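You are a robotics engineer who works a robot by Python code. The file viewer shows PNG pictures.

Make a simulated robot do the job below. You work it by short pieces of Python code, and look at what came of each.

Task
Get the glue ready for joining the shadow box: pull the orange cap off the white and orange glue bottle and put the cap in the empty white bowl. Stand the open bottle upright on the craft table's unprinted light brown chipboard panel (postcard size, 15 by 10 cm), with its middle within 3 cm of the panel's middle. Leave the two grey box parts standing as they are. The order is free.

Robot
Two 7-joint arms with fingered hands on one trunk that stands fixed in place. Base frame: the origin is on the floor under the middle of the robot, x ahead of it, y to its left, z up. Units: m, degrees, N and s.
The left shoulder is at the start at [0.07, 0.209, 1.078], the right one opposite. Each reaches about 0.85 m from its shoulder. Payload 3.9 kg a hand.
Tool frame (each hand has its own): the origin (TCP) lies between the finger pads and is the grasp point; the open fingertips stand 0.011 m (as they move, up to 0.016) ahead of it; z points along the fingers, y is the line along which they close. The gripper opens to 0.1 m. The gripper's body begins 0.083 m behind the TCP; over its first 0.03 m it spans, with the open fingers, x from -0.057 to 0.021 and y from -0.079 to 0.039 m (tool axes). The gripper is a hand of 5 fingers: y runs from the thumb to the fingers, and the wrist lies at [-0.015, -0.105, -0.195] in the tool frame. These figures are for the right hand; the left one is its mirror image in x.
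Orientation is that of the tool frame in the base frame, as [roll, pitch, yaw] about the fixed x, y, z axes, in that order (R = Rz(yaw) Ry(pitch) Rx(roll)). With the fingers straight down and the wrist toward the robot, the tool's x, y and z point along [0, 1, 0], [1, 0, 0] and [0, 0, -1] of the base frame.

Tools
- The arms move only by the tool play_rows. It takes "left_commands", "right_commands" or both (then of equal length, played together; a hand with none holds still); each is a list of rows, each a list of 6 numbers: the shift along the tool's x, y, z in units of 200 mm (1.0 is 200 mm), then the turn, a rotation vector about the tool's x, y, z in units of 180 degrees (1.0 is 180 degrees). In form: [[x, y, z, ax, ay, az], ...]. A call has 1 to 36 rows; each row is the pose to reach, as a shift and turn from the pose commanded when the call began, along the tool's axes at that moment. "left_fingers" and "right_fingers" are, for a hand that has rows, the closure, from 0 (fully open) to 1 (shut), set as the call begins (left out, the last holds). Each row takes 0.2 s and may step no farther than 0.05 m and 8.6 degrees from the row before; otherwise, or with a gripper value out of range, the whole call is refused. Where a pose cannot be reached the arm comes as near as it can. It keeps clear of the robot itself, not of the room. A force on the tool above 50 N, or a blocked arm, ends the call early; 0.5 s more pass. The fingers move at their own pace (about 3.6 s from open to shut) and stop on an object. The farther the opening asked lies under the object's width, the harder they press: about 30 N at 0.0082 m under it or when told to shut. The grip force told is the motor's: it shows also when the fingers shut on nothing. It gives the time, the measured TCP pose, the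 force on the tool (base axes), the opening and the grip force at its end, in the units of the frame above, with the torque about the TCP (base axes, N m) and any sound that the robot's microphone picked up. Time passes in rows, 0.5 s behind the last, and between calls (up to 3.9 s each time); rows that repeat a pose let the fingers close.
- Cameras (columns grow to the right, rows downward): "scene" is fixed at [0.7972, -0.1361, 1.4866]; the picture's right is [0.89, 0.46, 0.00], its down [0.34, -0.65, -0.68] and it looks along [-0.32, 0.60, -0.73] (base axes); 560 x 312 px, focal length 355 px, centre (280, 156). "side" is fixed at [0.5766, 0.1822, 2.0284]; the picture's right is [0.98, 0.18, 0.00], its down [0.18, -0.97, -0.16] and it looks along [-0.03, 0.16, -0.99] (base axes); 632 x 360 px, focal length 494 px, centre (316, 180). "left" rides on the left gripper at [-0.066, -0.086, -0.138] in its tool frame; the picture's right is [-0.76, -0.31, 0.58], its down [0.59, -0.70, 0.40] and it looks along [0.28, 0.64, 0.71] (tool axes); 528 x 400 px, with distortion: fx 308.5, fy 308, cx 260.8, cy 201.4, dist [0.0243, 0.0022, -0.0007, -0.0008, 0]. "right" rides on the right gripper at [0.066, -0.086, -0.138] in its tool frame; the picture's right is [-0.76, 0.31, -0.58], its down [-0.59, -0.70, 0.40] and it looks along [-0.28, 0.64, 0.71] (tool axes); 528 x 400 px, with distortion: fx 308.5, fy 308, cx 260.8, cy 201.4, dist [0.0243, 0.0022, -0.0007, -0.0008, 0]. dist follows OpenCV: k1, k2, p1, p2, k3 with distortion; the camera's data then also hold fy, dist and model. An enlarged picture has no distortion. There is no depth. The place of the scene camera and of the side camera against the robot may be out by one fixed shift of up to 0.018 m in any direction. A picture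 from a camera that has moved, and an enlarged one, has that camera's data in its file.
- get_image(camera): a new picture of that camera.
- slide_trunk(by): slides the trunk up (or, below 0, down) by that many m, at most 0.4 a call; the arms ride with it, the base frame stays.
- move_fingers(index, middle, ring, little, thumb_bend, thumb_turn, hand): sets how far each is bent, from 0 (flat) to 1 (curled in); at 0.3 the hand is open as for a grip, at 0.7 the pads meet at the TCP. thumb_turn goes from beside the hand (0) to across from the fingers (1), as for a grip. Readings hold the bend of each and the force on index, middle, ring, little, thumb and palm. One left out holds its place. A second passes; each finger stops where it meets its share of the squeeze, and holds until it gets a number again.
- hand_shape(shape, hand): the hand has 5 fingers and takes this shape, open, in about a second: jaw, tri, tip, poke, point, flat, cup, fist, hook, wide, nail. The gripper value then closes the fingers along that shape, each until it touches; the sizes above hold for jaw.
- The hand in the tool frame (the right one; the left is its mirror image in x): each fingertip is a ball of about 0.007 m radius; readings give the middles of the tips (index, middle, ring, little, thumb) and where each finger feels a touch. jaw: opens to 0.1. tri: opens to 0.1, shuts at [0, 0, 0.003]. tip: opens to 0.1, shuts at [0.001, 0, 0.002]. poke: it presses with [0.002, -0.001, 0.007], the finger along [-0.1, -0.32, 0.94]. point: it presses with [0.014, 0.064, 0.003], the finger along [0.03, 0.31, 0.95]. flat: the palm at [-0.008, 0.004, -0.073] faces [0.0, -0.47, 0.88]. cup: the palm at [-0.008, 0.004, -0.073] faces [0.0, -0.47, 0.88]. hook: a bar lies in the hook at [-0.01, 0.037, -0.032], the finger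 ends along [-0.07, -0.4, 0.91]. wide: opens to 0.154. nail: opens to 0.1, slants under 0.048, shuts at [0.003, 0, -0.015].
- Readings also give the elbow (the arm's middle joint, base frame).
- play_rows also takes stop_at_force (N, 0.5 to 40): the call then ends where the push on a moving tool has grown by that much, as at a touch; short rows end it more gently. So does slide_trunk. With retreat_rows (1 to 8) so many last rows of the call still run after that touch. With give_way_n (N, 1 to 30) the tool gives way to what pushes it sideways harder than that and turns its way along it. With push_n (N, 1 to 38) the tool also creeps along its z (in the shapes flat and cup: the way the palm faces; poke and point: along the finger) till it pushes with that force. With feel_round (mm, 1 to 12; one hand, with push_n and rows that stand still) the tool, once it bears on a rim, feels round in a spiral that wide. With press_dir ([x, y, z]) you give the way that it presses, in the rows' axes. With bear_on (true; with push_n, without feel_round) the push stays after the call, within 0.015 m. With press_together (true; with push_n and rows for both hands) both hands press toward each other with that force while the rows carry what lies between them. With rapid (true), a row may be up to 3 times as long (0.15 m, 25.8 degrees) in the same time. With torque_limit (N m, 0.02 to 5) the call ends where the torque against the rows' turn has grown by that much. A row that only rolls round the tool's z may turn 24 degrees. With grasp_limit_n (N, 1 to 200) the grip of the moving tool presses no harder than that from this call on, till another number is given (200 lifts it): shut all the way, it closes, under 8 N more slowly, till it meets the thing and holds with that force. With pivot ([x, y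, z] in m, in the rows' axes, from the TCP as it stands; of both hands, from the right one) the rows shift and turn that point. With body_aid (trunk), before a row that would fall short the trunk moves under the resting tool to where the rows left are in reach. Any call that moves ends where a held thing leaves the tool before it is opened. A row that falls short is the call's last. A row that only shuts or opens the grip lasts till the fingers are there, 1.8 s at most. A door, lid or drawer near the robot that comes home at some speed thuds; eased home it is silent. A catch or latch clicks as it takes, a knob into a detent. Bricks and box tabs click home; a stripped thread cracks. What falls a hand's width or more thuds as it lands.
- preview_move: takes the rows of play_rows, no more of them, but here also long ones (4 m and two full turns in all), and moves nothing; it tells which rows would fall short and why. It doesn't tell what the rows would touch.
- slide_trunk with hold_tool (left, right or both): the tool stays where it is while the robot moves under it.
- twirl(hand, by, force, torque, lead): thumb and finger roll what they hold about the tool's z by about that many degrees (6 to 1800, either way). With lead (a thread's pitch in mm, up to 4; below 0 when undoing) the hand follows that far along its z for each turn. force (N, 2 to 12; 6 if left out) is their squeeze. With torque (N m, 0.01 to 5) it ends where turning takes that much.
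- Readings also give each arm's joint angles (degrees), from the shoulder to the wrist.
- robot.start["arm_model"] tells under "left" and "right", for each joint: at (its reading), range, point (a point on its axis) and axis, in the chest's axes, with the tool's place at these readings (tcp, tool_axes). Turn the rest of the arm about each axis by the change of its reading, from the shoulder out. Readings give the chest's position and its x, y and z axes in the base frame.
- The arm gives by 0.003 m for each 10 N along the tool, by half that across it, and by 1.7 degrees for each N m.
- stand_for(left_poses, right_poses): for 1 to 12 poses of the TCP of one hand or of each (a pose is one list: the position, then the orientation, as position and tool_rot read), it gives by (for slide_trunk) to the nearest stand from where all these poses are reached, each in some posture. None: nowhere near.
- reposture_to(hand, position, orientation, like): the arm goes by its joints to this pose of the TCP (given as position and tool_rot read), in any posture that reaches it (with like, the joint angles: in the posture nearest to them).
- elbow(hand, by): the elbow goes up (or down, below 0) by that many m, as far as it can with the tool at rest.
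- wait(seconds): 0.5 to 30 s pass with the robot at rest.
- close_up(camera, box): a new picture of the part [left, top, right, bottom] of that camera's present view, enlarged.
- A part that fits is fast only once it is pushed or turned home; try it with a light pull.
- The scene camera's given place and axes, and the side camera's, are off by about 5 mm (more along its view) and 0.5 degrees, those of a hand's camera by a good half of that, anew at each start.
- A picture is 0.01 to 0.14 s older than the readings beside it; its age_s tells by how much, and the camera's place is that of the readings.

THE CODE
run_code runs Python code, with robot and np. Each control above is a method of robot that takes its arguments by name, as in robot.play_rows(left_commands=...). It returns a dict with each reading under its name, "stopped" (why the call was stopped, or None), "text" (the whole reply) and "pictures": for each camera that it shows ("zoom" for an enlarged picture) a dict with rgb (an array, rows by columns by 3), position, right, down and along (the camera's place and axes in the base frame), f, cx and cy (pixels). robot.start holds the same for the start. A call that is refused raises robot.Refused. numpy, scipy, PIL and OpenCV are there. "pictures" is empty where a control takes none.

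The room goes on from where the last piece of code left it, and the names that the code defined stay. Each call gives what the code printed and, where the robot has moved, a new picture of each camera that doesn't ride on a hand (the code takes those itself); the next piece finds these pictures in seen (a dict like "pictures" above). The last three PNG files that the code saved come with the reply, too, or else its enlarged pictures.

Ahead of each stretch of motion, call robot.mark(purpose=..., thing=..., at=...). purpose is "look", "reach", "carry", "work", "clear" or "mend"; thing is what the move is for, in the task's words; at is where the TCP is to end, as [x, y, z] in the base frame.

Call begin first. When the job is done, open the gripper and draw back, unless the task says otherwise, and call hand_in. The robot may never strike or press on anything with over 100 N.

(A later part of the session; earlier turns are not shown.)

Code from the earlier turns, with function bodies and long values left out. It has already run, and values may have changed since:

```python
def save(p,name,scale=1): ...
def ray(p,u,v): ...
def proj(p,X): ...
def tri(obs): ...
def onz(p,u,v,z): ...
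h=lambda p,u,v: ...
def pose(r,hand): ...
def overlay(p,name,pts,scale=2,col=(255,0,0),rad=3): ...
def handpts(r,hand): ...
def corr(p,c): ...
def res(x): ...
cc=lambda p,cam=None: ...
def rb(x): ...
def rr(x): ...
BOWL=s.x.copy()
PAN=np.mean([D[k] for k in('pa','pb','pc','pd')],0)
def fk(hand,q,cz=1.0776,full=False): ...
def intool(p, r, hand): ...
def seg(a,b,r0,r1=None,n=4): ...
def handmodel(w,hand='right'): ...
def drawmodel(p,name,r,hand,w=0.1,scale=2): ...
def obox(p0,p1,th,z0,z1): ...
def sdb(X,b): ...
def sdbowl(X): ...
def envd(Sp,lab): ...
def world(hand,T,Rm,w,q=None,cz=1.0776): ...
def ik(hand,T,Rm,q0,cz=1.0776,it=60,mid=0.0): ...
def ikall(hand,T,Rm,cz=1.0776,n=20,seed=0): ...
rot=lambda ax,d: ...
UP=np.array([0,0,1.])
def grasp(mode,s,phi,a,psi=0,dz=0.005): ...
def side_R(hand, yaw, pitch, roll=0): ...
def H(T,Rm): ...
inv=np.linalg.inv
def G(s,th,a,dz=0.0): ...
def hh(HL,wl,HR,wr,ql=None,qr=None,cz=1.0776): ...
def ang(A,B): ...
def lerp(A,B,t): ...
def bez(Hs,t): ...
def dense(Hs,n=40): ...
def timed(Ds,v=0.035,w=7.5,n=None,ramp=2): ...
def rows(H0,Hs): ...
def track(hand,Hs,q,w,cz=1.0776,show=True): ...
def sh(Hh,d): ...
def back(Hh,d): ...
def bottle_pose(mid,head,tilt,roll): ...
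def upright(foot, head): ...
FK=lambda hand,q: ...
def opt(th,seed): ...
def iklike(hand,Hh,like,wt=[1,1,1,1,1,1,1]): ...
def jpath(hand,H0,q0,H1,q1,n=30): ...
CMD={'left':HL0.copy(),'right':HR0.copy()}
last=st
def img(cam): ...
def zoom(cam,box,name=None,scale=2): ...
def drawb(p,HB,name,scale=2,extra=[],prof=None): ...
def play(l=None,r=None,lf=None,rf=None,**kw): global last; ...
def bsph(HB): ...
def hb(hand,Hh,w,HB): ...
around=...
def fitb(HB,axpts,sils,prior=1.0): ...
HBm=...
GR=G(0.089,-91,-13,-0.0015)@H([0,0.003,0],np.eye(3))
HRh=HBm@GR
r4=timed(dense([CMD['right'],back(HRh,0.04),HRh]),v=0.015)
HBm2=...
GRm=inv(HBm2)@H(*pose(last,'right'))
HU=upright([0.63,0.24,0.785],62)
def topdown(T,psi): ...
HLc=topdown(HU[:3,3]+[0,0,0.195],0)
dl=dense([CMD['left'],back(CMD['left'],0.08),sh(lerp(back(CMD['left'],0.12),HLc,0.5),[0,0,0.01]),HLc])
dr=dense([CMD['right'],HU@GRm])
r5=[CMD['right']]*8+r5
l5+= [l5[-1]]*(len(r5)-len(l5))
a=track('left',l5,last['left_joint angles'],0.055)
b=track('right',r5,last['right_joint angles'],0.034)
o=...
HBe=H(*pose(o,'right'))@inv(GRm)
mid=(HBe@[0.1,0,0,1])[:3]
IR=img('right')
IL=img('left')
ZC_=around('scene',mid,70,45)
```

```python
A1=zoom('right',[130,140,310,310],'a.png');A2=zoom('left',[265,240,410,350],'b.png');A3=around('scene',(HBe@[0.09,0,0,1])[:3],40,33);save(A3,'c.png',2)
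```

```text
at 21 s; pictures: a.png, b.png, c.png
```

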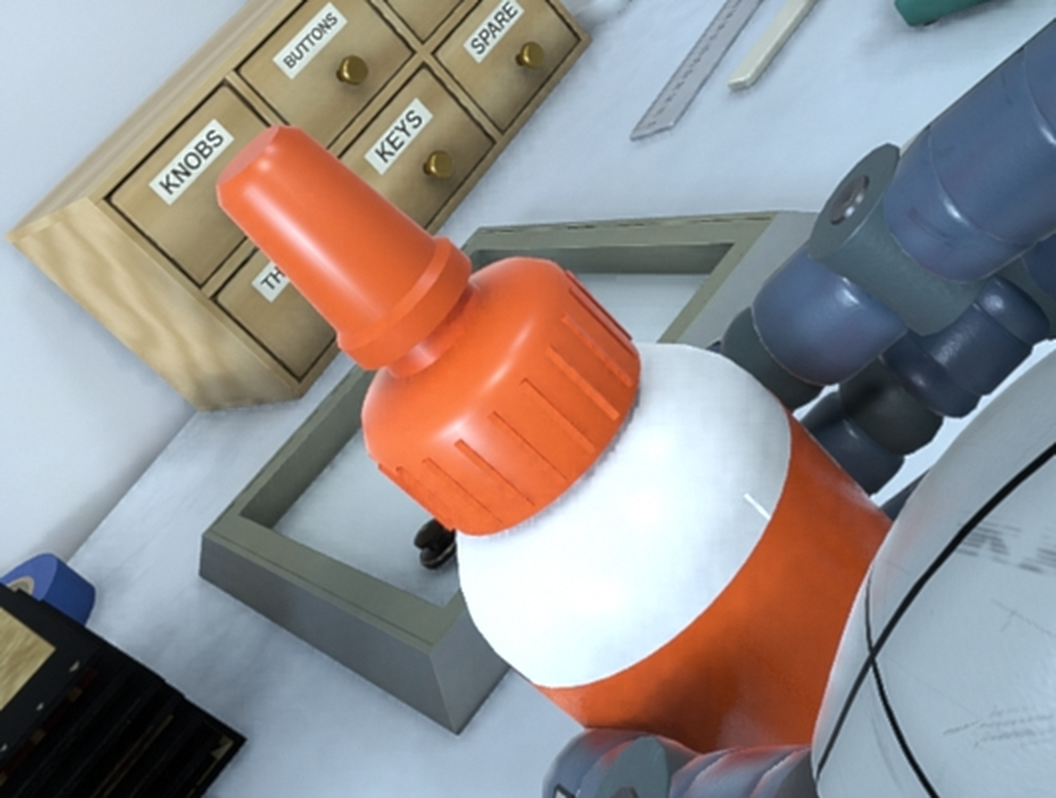

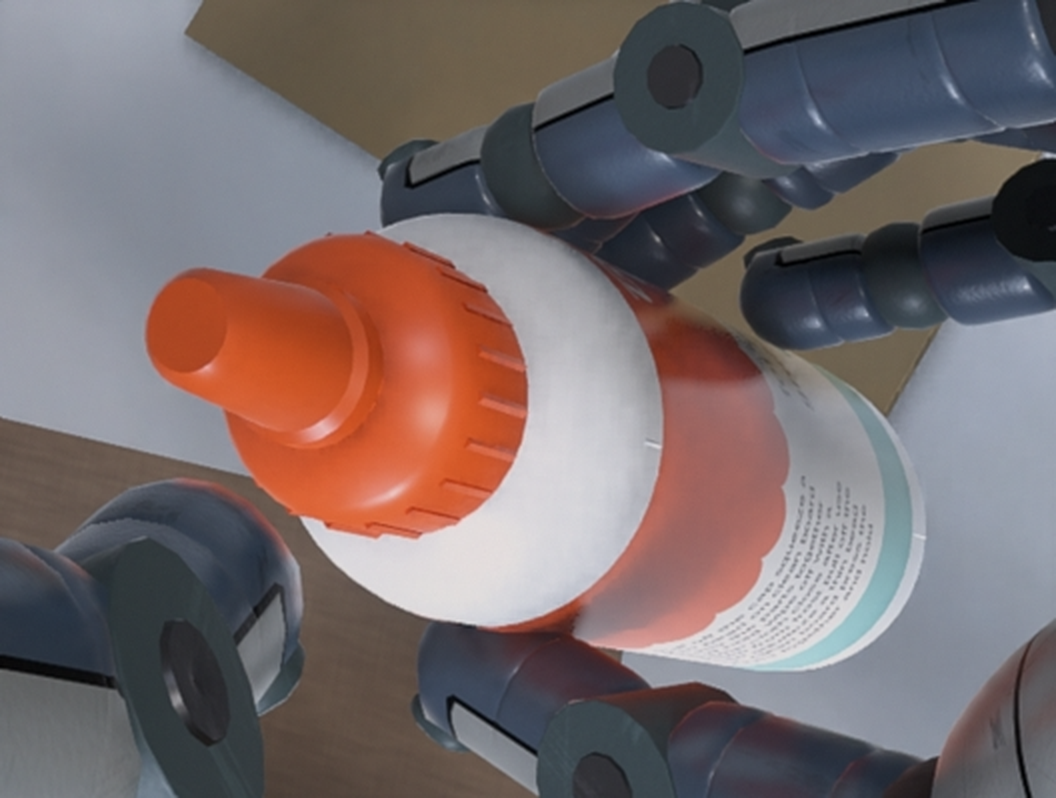

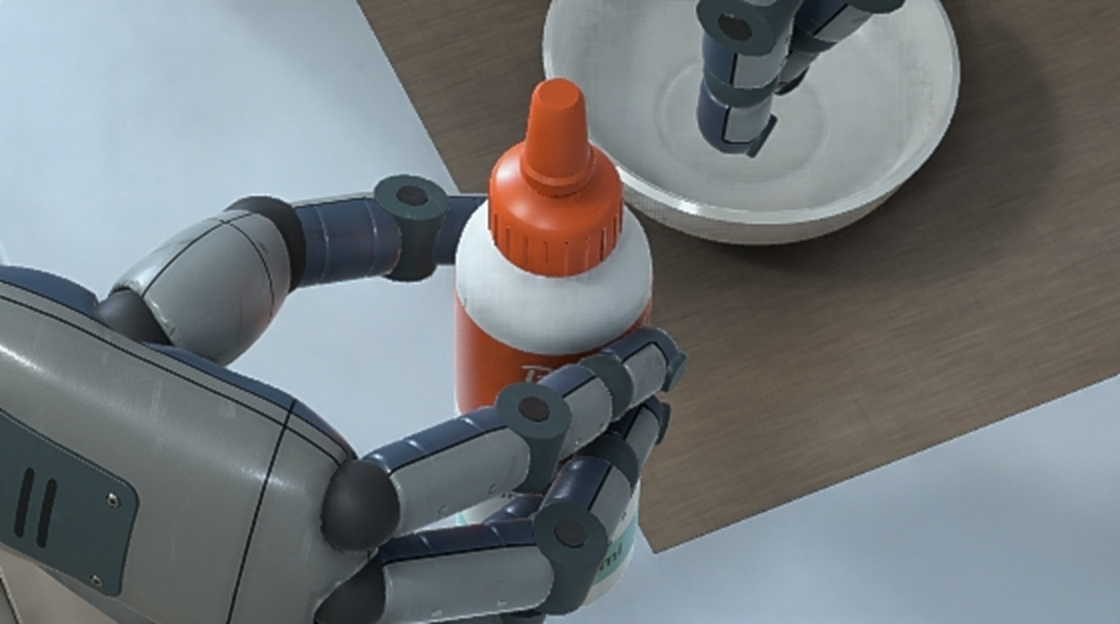

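```python
ch=lambda p,u,v:(cc(p),u/2,v/2)
top=[ch(A1,246,157),ch(A2,186,324),ch(A3,558,95)]
print('top',tri(top),tri(top[:2]),tri([top[0],top[2]]))
print('seam',tri([ch(A1,769,519),ch(A2,661,447),ch(A3,463,306)]))
HBm=fitb(HBe,[(h(A1,246,157),0.162),(h(A2,186,324),0.162),(h(A3,558,95),0.162)],[(x,0.0206) for x in[h(A1,790,412),h(A1,888,516),h(A1,540,686),h(A1,582,726),h(A2,600,261),h(A2,838,380),h(A2,490,629),h(A2,760,669),h(A3,455,300),h(A3,456,410),h(A3,652,295),h(A3,638,520),h(IR,725,658)]])
print(HBm,HBm@[0.162,0,0,1])
for n_,(u,v) in {'fl_top':(336,336),'fl_top2':(440,238),'fl_bot':(362,368),'fl_bot2':(471,266),'col':(362,415),'col2':(520,258)}.items():
    o_,d=ray(*ch(A1,u,v));a_=HBm[:3,0];t=np.linalg.lstsq(np.array([a_,-d]).T,o_-HBm[:3,3],rcond=None)[0];print(n_,t[0],np.linalg.norm(HBm[:3,3]+a_*t[0]-o_-d*t[1]))
print([(inv(HBm)@np.r_[t,1])[:3].round(4) for t in handpts(last,'right')[:5]])
```

```text
top (array([0.6266, 0.2435, 0.9463]), array([0.0009, 0.0013, 0.0011])) (array([0.6281, 0.2439, 0.9451]), array([0.0006, 0.0006])) (array([0.6257, 0.2439, 0.9459]), array([0.0006, 0.0006]))
seam (array([0.6157, 0.2256, 0.8869]), array([0.0014, 0.0018, 0.0016]))
fit [-0.8  0.1 -2.2] [-2.5 -0.4] res [-0.4  1.1  0.8 -0.1 -1.  -0.5  1.1  0.5  0.   0.5  0.7  0.6  1.1  1.1  1.3 -1.1 -1.5  0.6  0.9 -0.1 -0.6 -3.1]
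[[-0.0422  0.4645 -0.8846  0.6332]
 [ 0.0132  0.8855  0.4644  0.2406]
 [ 0.999   0.0079 -0.0435  0.7848]
 [ 0.      0.      0.      1.    ]] [0.6264 0.2428 0.9466 1.    ]
fl_top 0.14205956141729625 0.00766332540298198
fl_top2 0.14157921334047696 0.0067119226124645395
fl_bot 0.13772857392478519 0.008292447432004885
fl_bot2 0.1370694858891617 0.006917806354884402
col 0.13432818623196557 0.0118066110876449
col2 0.13402480258372212 0.011129912509171842
[array([ 0.0937,  0.0061, -0.0235]), array([ 0.0776,  0.0022, -0.0233]), array([ 0.0621, -0.0054, -0.0233]), array([ 0.051 , -0.0201, -0.0193]), array([0.0877, 0.0044, 0.0252])]
at 21 s; pictures: none, as the robot has not moved
```

```python
CMD['left']=lerp(CMD['left'],H(*pose(last,'left')),0.8)
ax_=HBm[:3,0].copy();topc=np.array([0.6270,0.2436,0.9458])
z_=-ax_;y_=np.array([1,0,0.]);y_-=z_*(y_@z_);y_/=np.linalg.norm(y_);x_=np.cross(y_,z_)
Hc=H(topc-0.0095*ax_-0.002*x_,np.array([x_,y_,z_]).T)
l6=timed(dense([CMD['left'],back(Hc,0.025),Hc]),v=0.011)
print(hh(Hc,0.03,CMD['right'],0.034))
o=play(l6,lf=0.72)
print([(inv(HBm)@np.r_[t,1])[:3].round(4) for t in handpts(o,'left')[:5]])
A1=zoom('right',[80,90,300,290],'a.png');A2=zoom('left',[200,190,360,340],'b.png');A3=around('scene',topc,40,30);save(A3,'c.png',2)
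```

```text
(0.0305, 'thumb', 'thumb')
left off by [-0.1  0.8  1.6] mm 0.26 deg
stopped: None
time: 22.4
left_position: [0.6273, 0.2423, 0.9379]
left_tool_rot: [177.4, 0.6, 89.9]
left_wrist_force: [-0.9, 0.0, 0.4]
left_torque: [-0.02, -0.02, -0.01]
left_grip_width: 0.0277
left_finger_force: 0.1
left_bend: [0.59, 0.59, 0.59, 0.59, 0.59, 1.0]
left_finger forces: [0.0, 0.1, 0.0, 0.1, 0.1, 0.0]
left_fingertips: [[-0.0057, 0.0201, 0.0044], [0.0106, 0.0213, 0.0034], [0.0268, 0.021, 0.0011], [0.0424, 0.0242, -0.0108], [0.0002, -0.022, 0.0033]]
left_joint angles: [151.0, 21.3, 7.4, 100.0, -48.3, -20.3, 40.2]
left_elbow: [0.2287, 0.3104, 1.2997]
right_position: [0.634, 0.2404, 0.8753]
right_tool_rot: [170.6, -76.1, 70.1]
right_wrist_force: [-0.4, 0.4, 0.1]
right_torque: [-0.01, 0.01, 0.03]
right_grip_width: 0.0277
right_finger_force: 20.2
right_bend: [0.6, 0.6, 0.61, 0.66, 0.55, 1.0]
right_finger forces: [10.1, 6.1, 2.3, 0.0, 18.1, 0.1]
right_fingertips: [[0.0063, 0.0194, 0.0036], [-0.0119, 0.0188, 0.0043], [-0.0284, 0.0199, -0.0004], [-0.0432, 0.0155, -0.0108], [0.0002, -0.0296, 0.0031]]
right_touch: [[0.0057, 0.0149, 0.0], [-0.0119, 0.0146, 0.0036], [-0.0278, 0.0148, 0.0012], -, [-0.0007, -0.026, 0.0019]]
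right_joint angles: [75.9, 1.0, 77.2, 75.3, -27.5, 62.4, -14.3]
right_elbow: [0.3486, -0.1836, 1.0014]
chest position: [0.0011, 0.0005, 1.0774]
[array([ 0.1489,  0.0042, -0.0211]), array([ 0.1499,  0.0192, -0.0146]), array([ 0.1523,  0.0334, -0.0069]), array([ 0.1642,  0.0487, -0.0025]), array([ 0.1498, -0.01  ,  0.0189])]
at 22 s; pictures: scene, side, a.png, b.png, c.png
```

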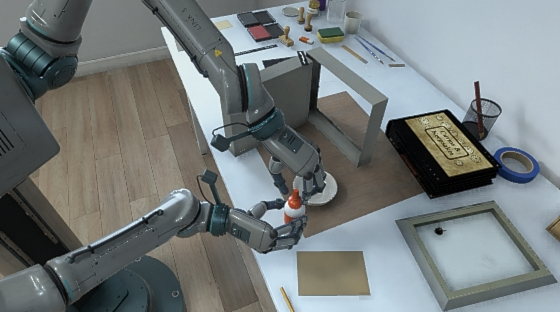

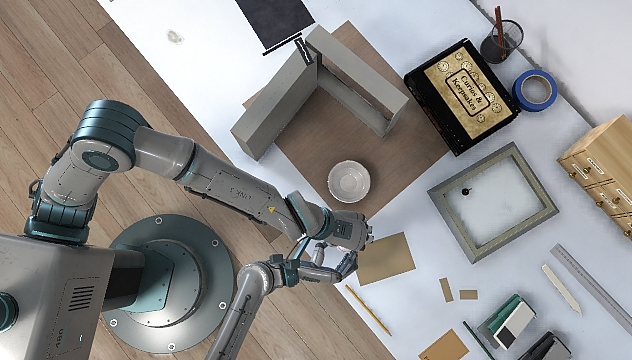

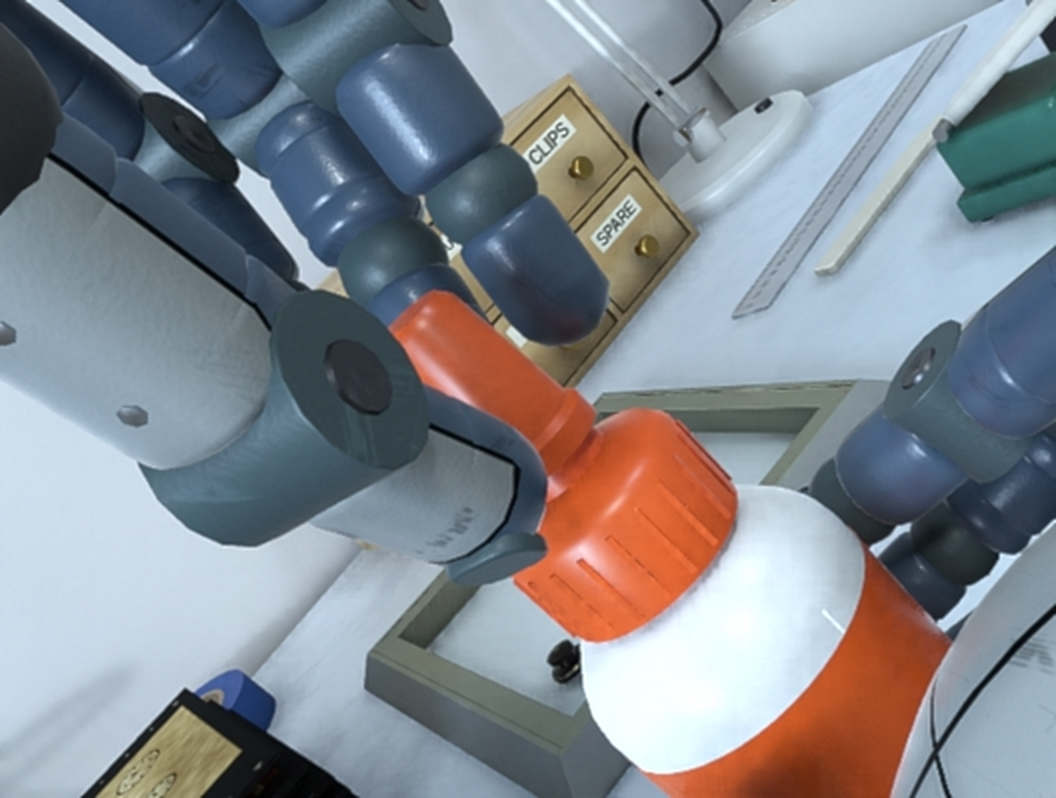

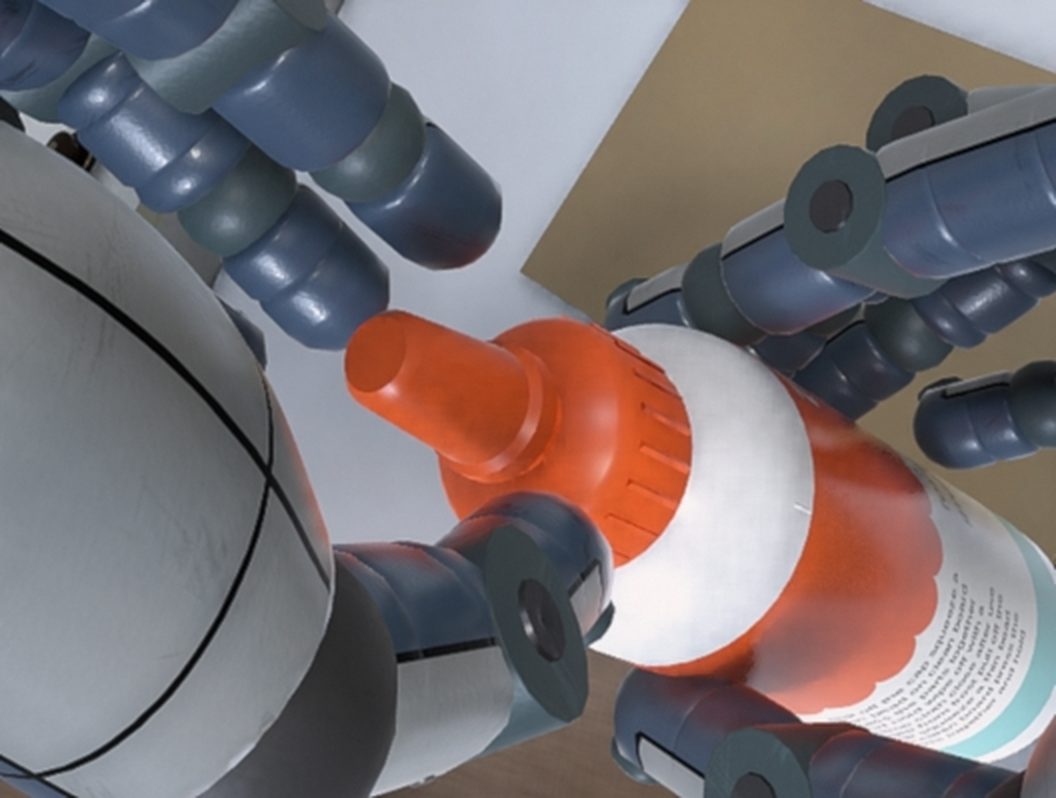

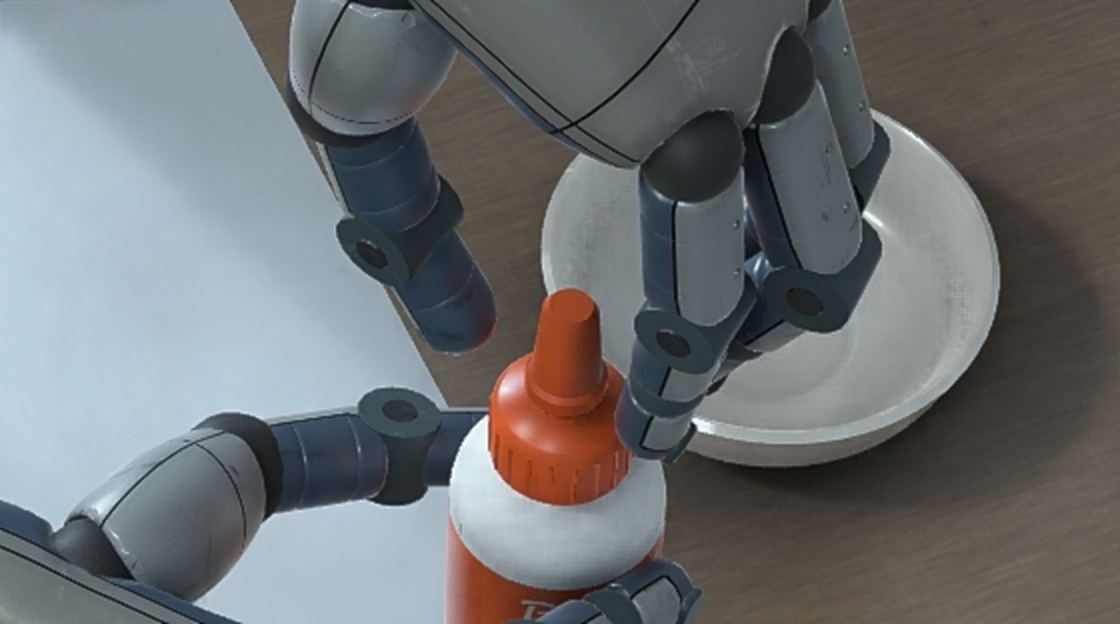

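```python
o=play([Hc],lf=1.0,grasp_limit_n=20)
A1=zoom('right',[80,90,300,290],'a.png');A2=zoom('left',[200,190,360,340],'b.png');A3=around('scene',topc,40,30);save(A3,'c.png',2)
```

```text
left off by [-0.7  0.9 -0.2] mm 0.24 deg
stopped: None
time: 24.3
left_position: [0.6267, 0.2424, 0.9361]
left_tool_rot: [177.4, 0.6, 90.0]
left_wrist_force: [-2.3, 0.2, 0.7]
left_mean force: [-0.64, -0.02, 0.23]
left_torque: [0.04, 0.03, -0.06]
left_grip_width: 0.0067
left_finger_force: 14.5
left_bend: [0.67, 0.71, 0.71, 0.71, 0.68, 1.0]
left_finger forces: [6.9, 5.1, 0.1, 0.1, 10.8, 0.0]
left_fingertips: [[-0.006, 0.0119, 0.0021], [0.0109, 0.0059, 0.0033], [0.0272, 0.0047, 0.0007], [0.0427, 0.007, -0.0118], [-0.0011, -0.0095, 0.0014]]
left_touch: [[-0.0032, 0.0092, 0.0025], [0.0056, 0.0048, 0.0037], -, -, [-0.0011, -0.0038, 0.003]]
left_joint angles: [151.0, 21.3, 7.3, 100.0, -48.3, -20.3, 40.2]
left_elbow: [0.2238, 0.3104, 1.301]
right_position: [0.6345, 0.2404, 0.8752]
right_tool_rot: [171.4, -76.1, 69.4]
right_wrist_force: [1.2, 0.3, 0.2]
right_mean force: [0.59, 0.09, -0.14]
right_torque: [0.02, 0.11, 0.03]
right_grip_width: 0.0292
right_finger_force: 20.0
right_bend: [0.61, 0.6, 0.61, 0.66, 0.55, 1.0]
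right_finger forces: [11.9, 6.6, 2.6, 0.0, 18.4, 0.0]
right_fingertips: [[0.0063, 0.0194, 0.0036], [-0.0119, 0.0188, 0.0043], [-0.0284, 0.0199, -0.0004], [-0.0432, 0.0155, -0.0108], [0.0002, -0.0296, 0.0031]]
right_touch: [[0.0062, 0.0159, 0.0002], [-0.0118, 0.0152, 0.0041], [-0.0289, 0.0141, 0.0004], -, [-0.0005, -0.0248, 0.0008]]
right_joint angles: [75.9, 1.1, 77.3, 75.2, -27.2, 62.3, -14.3]
right_elbow: [0.3486, -0.1836, 1.0014]
chest position: [0.0011, 0.0008, 1.0774]
at 24 s; pictures: scene, side, a.png, b.png, c.png
```

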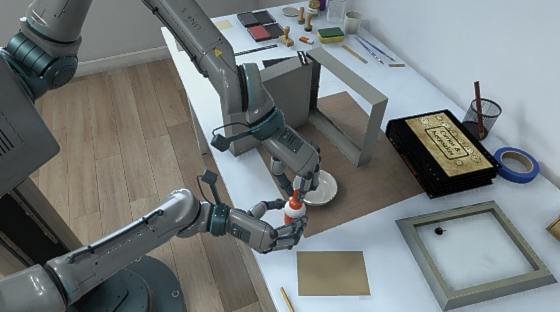

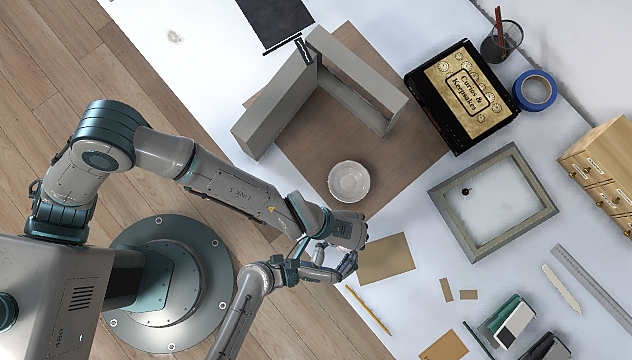

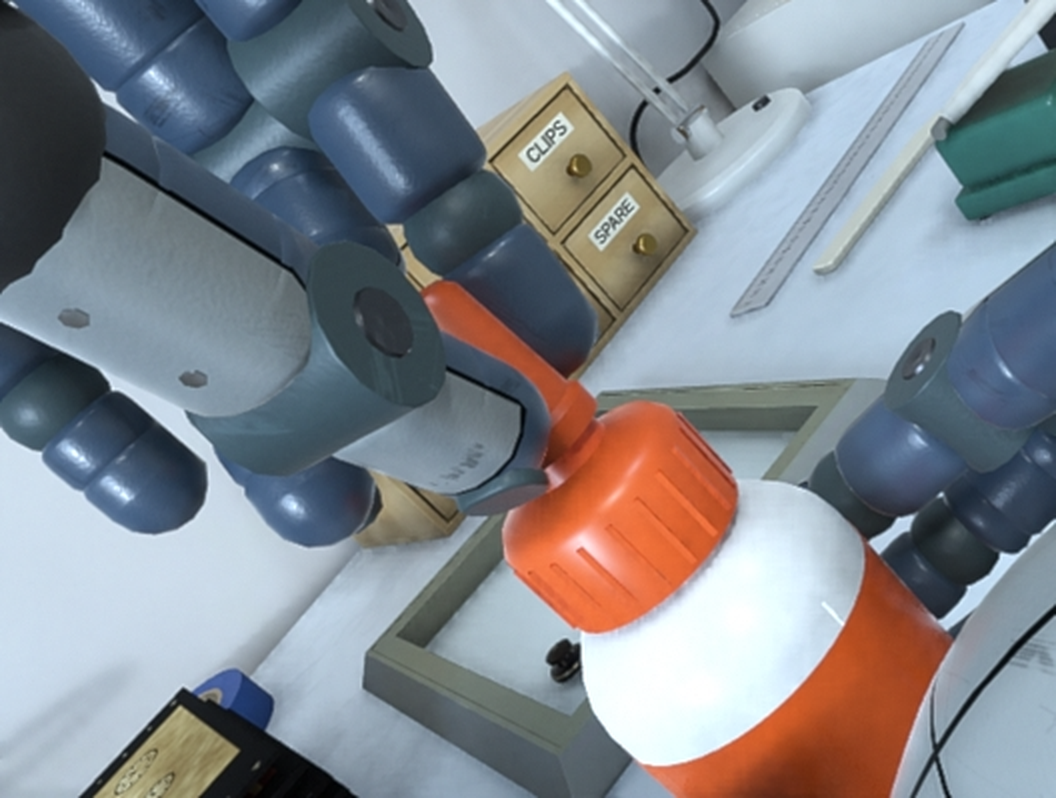

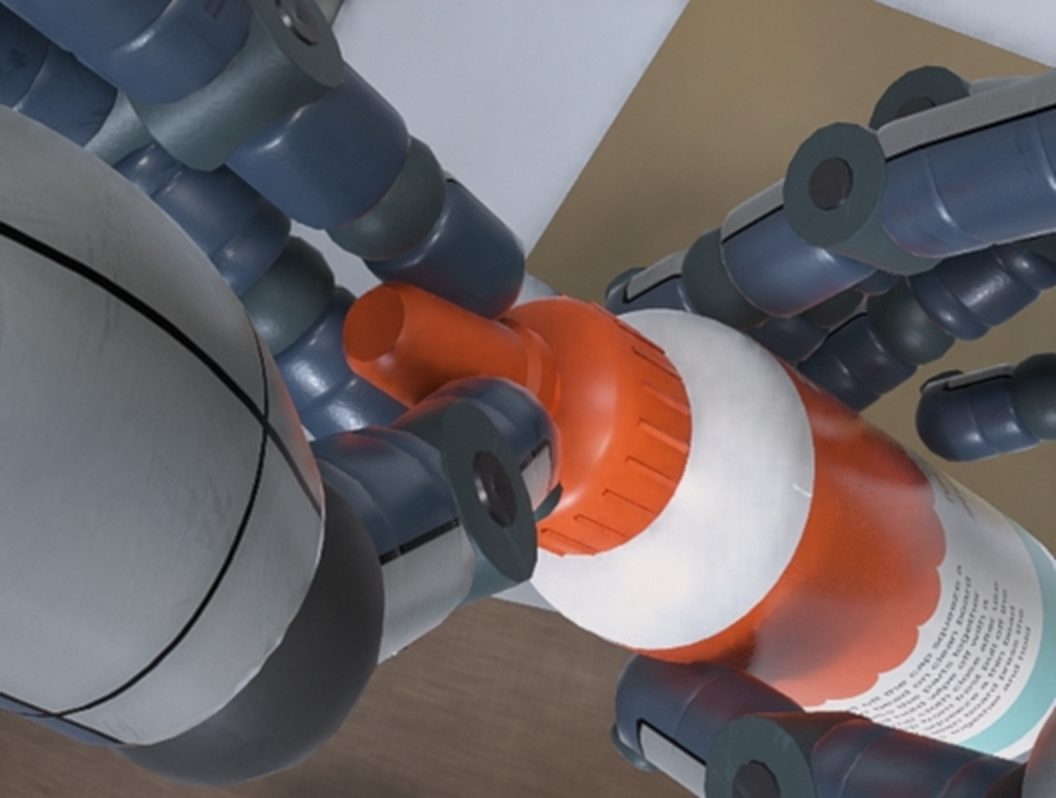

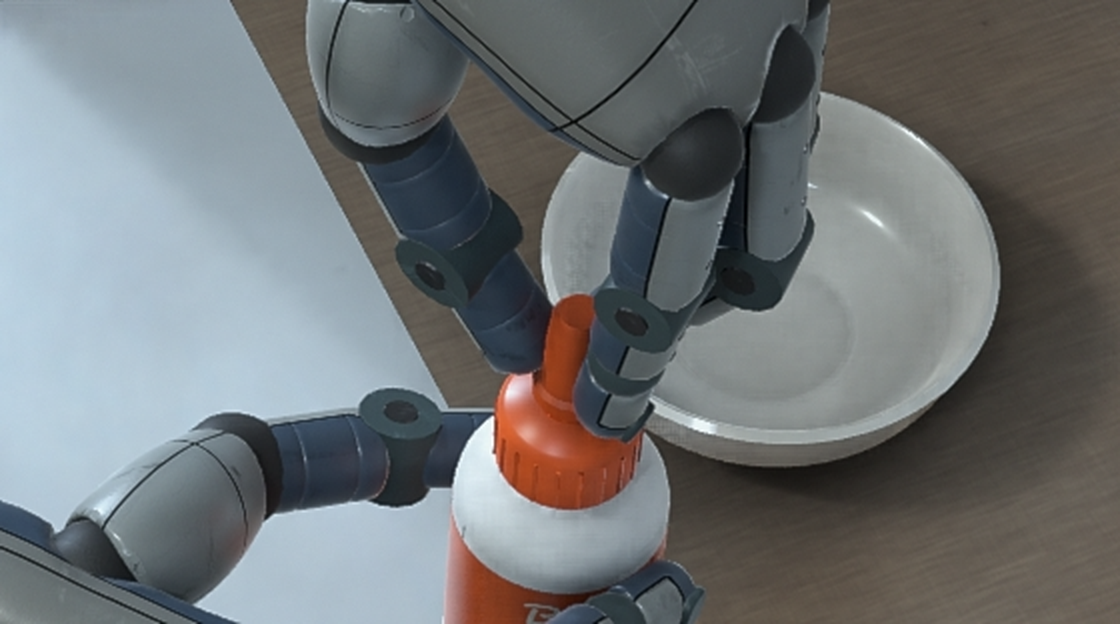

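```python
Hup=back(Hc,0.04)
robot.mark(purpose='work',thing='orange cap',at=Hup[:3,3].round(3).tolist())
l7=timed(dense([Hc,Hup]),v=0.004)
o=play(l7,stop_at_force=22)
A1=zoom('right',[40,40,300,290],'a.png');A2=zoom('left',[200,190,400,350],'b.png');A3=around('scene',topc,40,30);save(A3,'c.png',2)
```

```text
left off by [ 0.3 -0.3  1. ] mm 0.24 deg
stopped: None
time: 27.3
left_position: [0.626, 0.2417, 0.9773]
left_tool_rot: [177.4, 0.6, 90.0]
left_wrist_force: [-0.8, -0.2, 0.5]
left_torque: [0.01, 0.03, 0.0]
left_grip_width: 0.003
left_finger_force: 13.7
left_bend: [0.66, 0.71, 0.71, 0.71, 0.69, 1.0]
left_finger forces: [8.5, 3.0, 0.0, 0.0, 11.2, 0.1]
left_fingertips: [[-0.0073, 0.0116, 0.0021], [0.0121, 0.005, 0.0024], [0.0272, 0.0047, 0.0007], [0.0427, 0.007, -0.0118], [-0.001, -0.0079, 0.0022]]
left_touch: [[-0.0037, 0.0094, 0.0029], [0.0073, 0.0028, 0.004], -, -, [-0.0012, -0.0031, 0.0026]]
left_joint angles: [154.9, 24.0, 9.8, 98.7, -43.9, -27.9, 38.0]
left_elbow: [0.2043, 0.3204, 1.3027]
right_position: [0.634, 0.2405, 0.8752]
right_tool_rot: [171.0, -76.0, 69.7]
right_wrist_force: [0.3, -0.7, 0.1]
right_torque: [-0.02, 0.01, 0.0]
right_grip_width: 0.0293
right_finger_force: 19.9
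right_bend: [0.62, 0.6, 0.6, 0.66, 0.55, 1.0]
right_finger forces: [10.0, 5.7, 3.9, 0.0, 19.3, 0.1]
right_fingertips: [[0.0064, 0.0182, 0.0039], [-0.0111, 0.0202, 0.0036], [-0.0293, 0.0193, 0.0008], [-0.0432, 0.0155, -0.0108], [-0.0014, -0.0297, 0.0031]]
right_touch: [[0.0057, 0.0147, 0.0007], [-0.011, 0.0148, 0.004], [-0.0283, 0.0152, 0.0029], -, [-0.0006, -0.0257, 0.0011]]
right_joint angles: [75.9, 1.0, 77.2, 75.3, -27.4, 62.4, -14.3]
right_elbow: [0.3486, -0.1836, 1.0014]
chest position: [0.001, 0.0007, 1.0774]
heard: pop
at 27 s; pictures: scene, side, a.png, b.png, c.png
```

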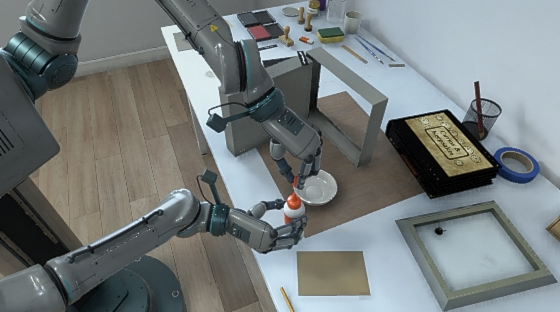

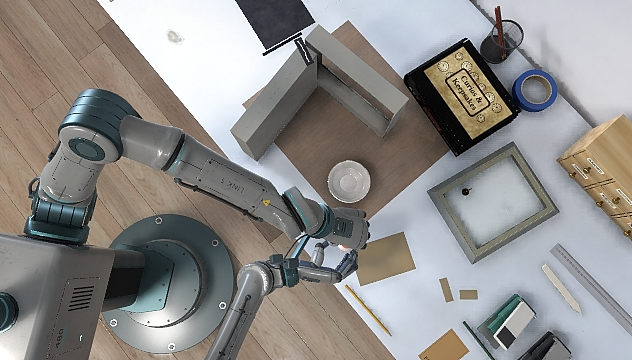

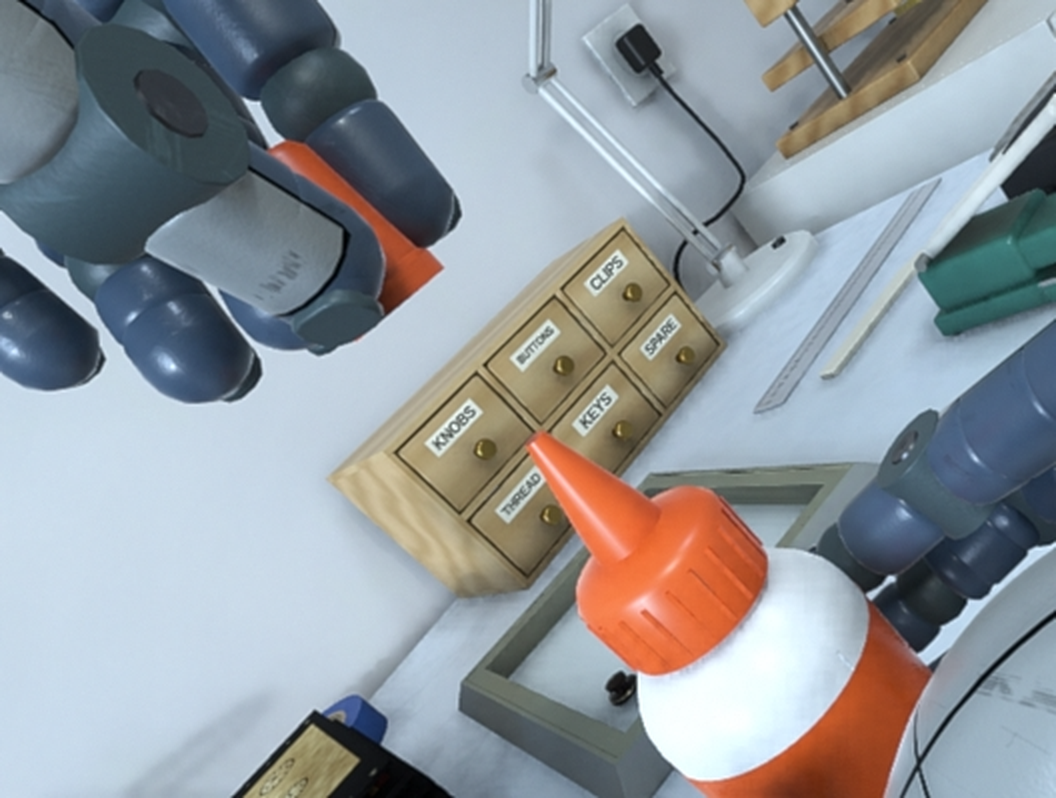

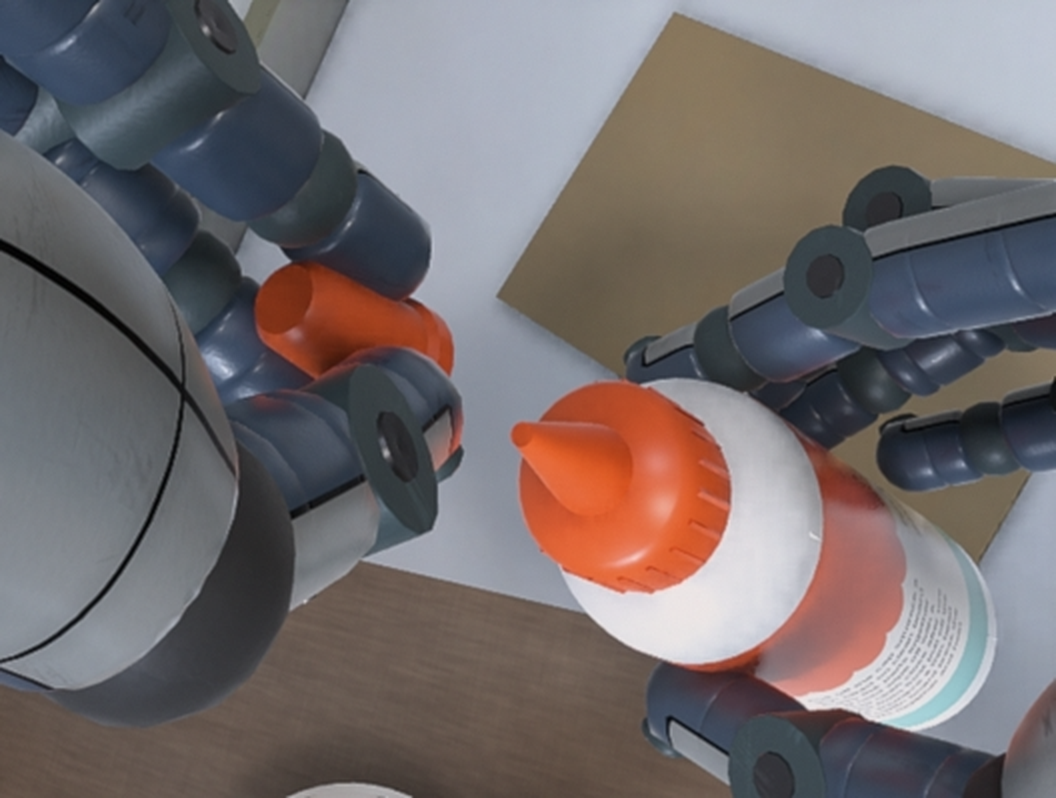

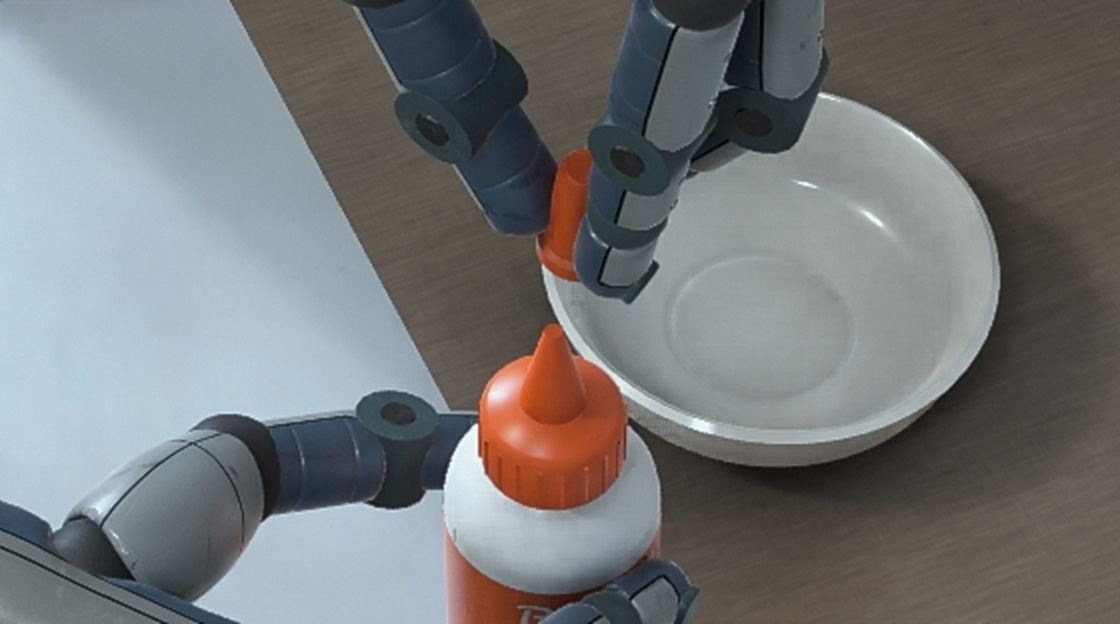

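```python
nz=tri([ch(A1,534,438),ch(A2,521,434),ch(A3,553,329)]);print(nz,(inv(HBm)@np.r_[nz[0],1]))
print('seam',tri([ch(A1,855,669),ch(A2,821,538)]))
SN=float((inv(HBm)@np.r_[nz[0],1])[0])
HBn=fitb(HBm,[(h(A1,534,438),SN),(h(A2,521,434),SN),(h(A3,553,329),SN)],[(x,0.0206) for x in[h(A1,866,595),h(A1,928,668),h(A1,692,781),h(A2,790,425),h(A2,950,537),h(A2,690,667),h(A2,890,725),h(A3,443,530),h(A3,447,620),h(A3,661,530),h(A3,658,565)]])
print(HBn)
for hd in CMD: CMD[hd]=lerp(CMD[hd],H(*pose(last,hd)),0.6)
GRn=inv(HBn)@H(*pose(last,'right'))
Hb=topdown([BOWL[0],BOWL[1],0.7645],-5);Hb=sh(Hb,-0.011*Hb[:3,0])
HP=upright(PAN+[-0.002,-0.002,0.008],60)@GRn
dl=dense([CMD['left'],H([0.62,0.37,0.985],Hb[:3,:3]),sh(Hb,[0,0,0.13]),sh(Hb,[0,0,0.02])])
l8=timed(dl,v=0.026,ramp=3)
l8=l8[:-2]+[sh(Hb,[0,0,z]) for z in(0.026,0.015,0.007,0.002,0)]
r8=[CMD['right']]*2+timed(dense([CMD['right'],sh(HP,[0,0,0.035]),HP]),n=len(l8)-2)
print(np.array([x[:3,3] for x in l8]))
a=track('left',l8,last['left_joint angles'],0.022);b=track('right',r8,last['right_joint angles'],0.034)
print([hh(x,0.01,y,0.034,qa,qb)[0] for x,y,qa,qb in zip(l8,r8,a,b)],[hb('left',x,0.01,y@inv(GRn)) for x,y in zip(l8,r8)])
print(robot.preview_move(left_commands=rows(CMD['left'],l8+l8[-1:]),right_commands=rows(CMD['right'],r8+[sh(HP,[0,0,-0.015])]))['text'][:300])
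```

```text
(array([0.6266, 0.2408, 0.9415]), array([0.0008, 0.0004, 0.001 ])) [ 0.1568 -0.0017 -0.0009  1.    ]
seam (array([0.6175, 0.225 , 0.8846]), array([0.0001, 0.0001]))
fit [0.1 0.8 0. ] [ 0.3 -1. ] res [-0.3  0.6 -0.3 -0.2 -0.4 -0.2  1.   0.2 -0.1  0.5  0.2  0.5 -0.1 -0.9 -0.  -0.8  0.5  0.4  0.4  0. ]
[[-0.0455  0.4637 -0.8848  0.6335]
 [-0.0047  0.8856  0.4644  0.2414]
 [ 0.999   0.0253 -0.0381  0.7849]
 [ 0.      0.      0.      1.    ]]
[[0.6256 0.2483 0.9772]
 [0.6249 0.2613 0.9774]
 [0.6239 0.2806 0.976 ]
 [0.6224 0.3059 0.9707]
 [0.6207 0.3295 0.9602]
 [0.6191 0.3497 0.9441]
 [0.6175 0.3651 0.9233]
 [0.6162 0.3758 0.8998]
 [0.6152 0.3828 0.8748]
 [0.6145 0.387  0.8492]
 [0.614  0.3893 0.8234]
 [0.6138 0.3901 0.804 ]
 [0.6138 0.3904 0.7905]
 [0.6138 0.3904 0.7795]
 [0.6138 0.3904 0.7715]
 [0.6138 0.3904 0.7665]
 [0.6138 0.3904 0.7645]]
left 17 err 0.0001 step 5 [126.  48.  12.  86. -54. -13.   8.] elbow [0.25 0.42 1.17] {'box': (0.0316, 'fore'), 'table': (0.0084, 'thumb'), 'bowl': (0.0018, 'thumb')}
right 17 err 0.0001 step 4 [ 71. -11.  82.  39. -23.  37.  -5.] elbow [ 0.33 -0.12  0.98] {'table': (0.0547, 'fing')}
[0.0739, 0.0778, 0.082, 0.089, 0.0925, 0.0973, 0.1028, 0.1088, 0.1105, 0.1143, 0.1196, 0.1242, 0.1286, 0.1331, 0.1366, 0.1377, 0.1379] [0.02, 0.0251, 0.0346, 0.0535, 0.0754, 0.092, 0.1032, 0.1113, 0.1166, 0.1231, 0.1287, 0.1337, 0.139, 0.1436, 0.1472, 0.1483, 0.1485]
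every row is in reach
left fingertips at the last pose, as now bent (base frame): [[0.625, 0.383, 0.762], [0.619, 0.403, 0.762], [0.621, 0.418, 0.764], [0.624, 0.433, 0.777], [0.605, 0.391, 0.763]]
right fingertips at the last pose, as now bent (base frame): [[0.756, 0.217, 0.833], [0.755, 0.213, 0.
at 27 s; pictures: scene, side
```

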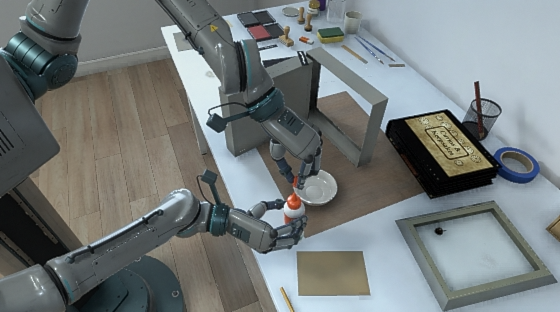

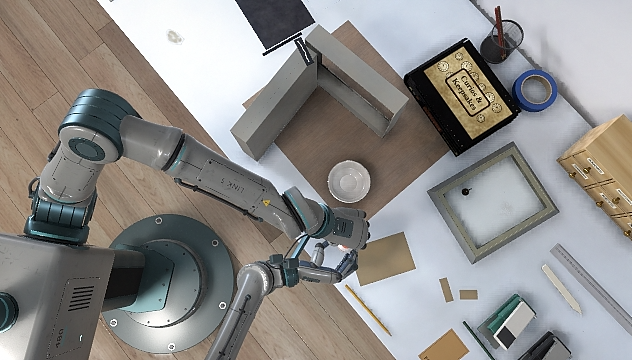

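```python
Rb=topdown([0,0,0],5)[:3,:3]@rot([0,1,0],10)@rot([1,0,0],5)
Hb=H([BOWL[0]+0.001,BOWL[1]-0.008,0.766],Rb)
dl=dense([CMD['left'],H([0.62,0.37,0.985],lerp(CMD['left'],Hb,0.3)[:3,:3]),sh(Hb,[0,0,0.13]),sh(Hb,[0,0,0.02])])
l8=timed(dl,v=0.026,ramp=3)
l8=l8[:-2]+[sh(Hb,[0,0,z]) for z in(0.026,0.015,0.007,0.002,0)]
r8=[CMD['right']]*2+timed(dense([CMD['right'],sh(HP,[0,0,0.035]),HP]),n=len(l8)-2)
a=track('left',l8,last['left_joint angles'],0.02);b=track('right',r8,last['right_joint angles'],0.034)
cb=min(envd(*world('left',x[:3,3],x[:3,:3],0.02,q))['box'][0] for x,q in zip(l8,a));c1=min(hh(x,0.01,y,0.034,qa,qb)[0] for x,y,qa,qb in zip(l8,r8,a,b))
pv=robot.preview_move(left_commands=rows(CMD['left'],l8),right_commands=rows(CMD['right'],r8))['text'];print(cb,c1,pv[:40])
if pv.startswith('every') and cb>0.05 and c1>0.03:
    robot.mark(purpose='carry',thing='orange cap',at=Hb[:3,3].round(3).tolist())
    o=play(l8,r8)
    HBe=H(*pose(o,'right'))@inv(GRn)
    IL=img('left');drawb(IL,HBe,'a.png',extra=[[BOWL[0],BOWL[1],0.747],PAN])
    A3=around('scene',PAN+[0,0,0.06],55,42);drawb(A3,HBe,'b.png',extra=[PAN])
    A4=around('side',PAN+[0,0,0.06],50,35);drawb(A4,HBe,'c.png',extra=[PAN])
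```

```text
left 17 err 0.0001 step 4 [127.  22.  -5.  86. -57. -10.  38.] elbow [0.3  0.32 1.21] {'table': (0.0106, 'fing'), 'bowl': (0.0043, 'fing')}
right 17 err 0.0001 step 4 [ 71. -11.  82.  39. -23.  37.  -5.] elbow [ 0.33 -0.12  0.98] {'table': (0.0547, 'fing')}
0.0877 0.0739 every row is in reach
left fingertips at
left off by [-0.2  1.9  1.5] mm 0.36 deg
right off by [-0.8 -0.4  1.4] mm 0.36 deg
stopped: None
time: 31.6
left_position: [0.6155, 0.3952, 0.7675]
left_tool_rot: [-174.9, -10.2, 94.7]
left_wrist_force: [0.7, -0.5, 0.3]
left_torque: [-0.04, 0.03, 0.01]
left_grip_width: 0.0033
left_finger_force: 14.0
left_bend: [0.66, 0.71, 0.71, 0.71, 0.69, 1.0]
left_finger forces: [9.3, 3.8, 0.0, 0.1, 11.5, 0.0]
left_fingertips: [[-0.0063, 0.0122, 0.0031], [0.0109, 0.0046, 0.0033], [0.0272, 0.0047, 0.0007], [0.0427, 0.007, -0.0118], [-0.001, -0.0079, 0.0022]]
left_touch: [[-0.0044, 0.0091, 0.0027], [0.0071, 0.0038, 0.0042], -, -, [-0.0021, -0.0027, 0.0032]]
left_joint angles: [127.1, 23.0, -4.4, 86.3, -58.7, -10.5, 38.9]
left_elbow: [0.3, 0.3222, 1.2098]
right_position: [0.7363, 0.2216, 0.8429]
right_tool_rot: [179.2, -74.8, 59.7]
right_wrist_force: [0.2, -0.8, 0.6]
right_torque: [-0.02, -0.03, 0.01]
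right_grip_width: 0.0286
right_finger_force: 19.8
right_bend: [0.62, 0.6, 0.61, 0.66, 0.55, 1.0]
right_finger forces: [9.9, 5.7, 4.0, 0.0, 19.2, 0.1]
right_fingertips: [[0.0064, 0.0182, 0.0039], [-0.0112, 0.0181, 0.0043], [-0.0277, 0.0185, 0.0006], [-0.0432, 0.0155, -0.0108], [-0.0014, -0.0297, 0.0031]]
right_touch: [[0.0063, 0.0145, 0.0004], [-0.0109, 0.0151, 0.0034], [-0.0285, 0.0144, 0.0016], -, [-0.0007, -0.0257, 0.0005]]
right_joint angles: [71.7, -10.7, 79.9, 39.8, -22.3, 36.8, -4.4]
right_elbow: [0.3317, -0.1243, 0.9888]
chest position: [0.0011, 0.0008, 1.077]
at 32 s; pictures: scene, side, a.png, b.png, c.png
```

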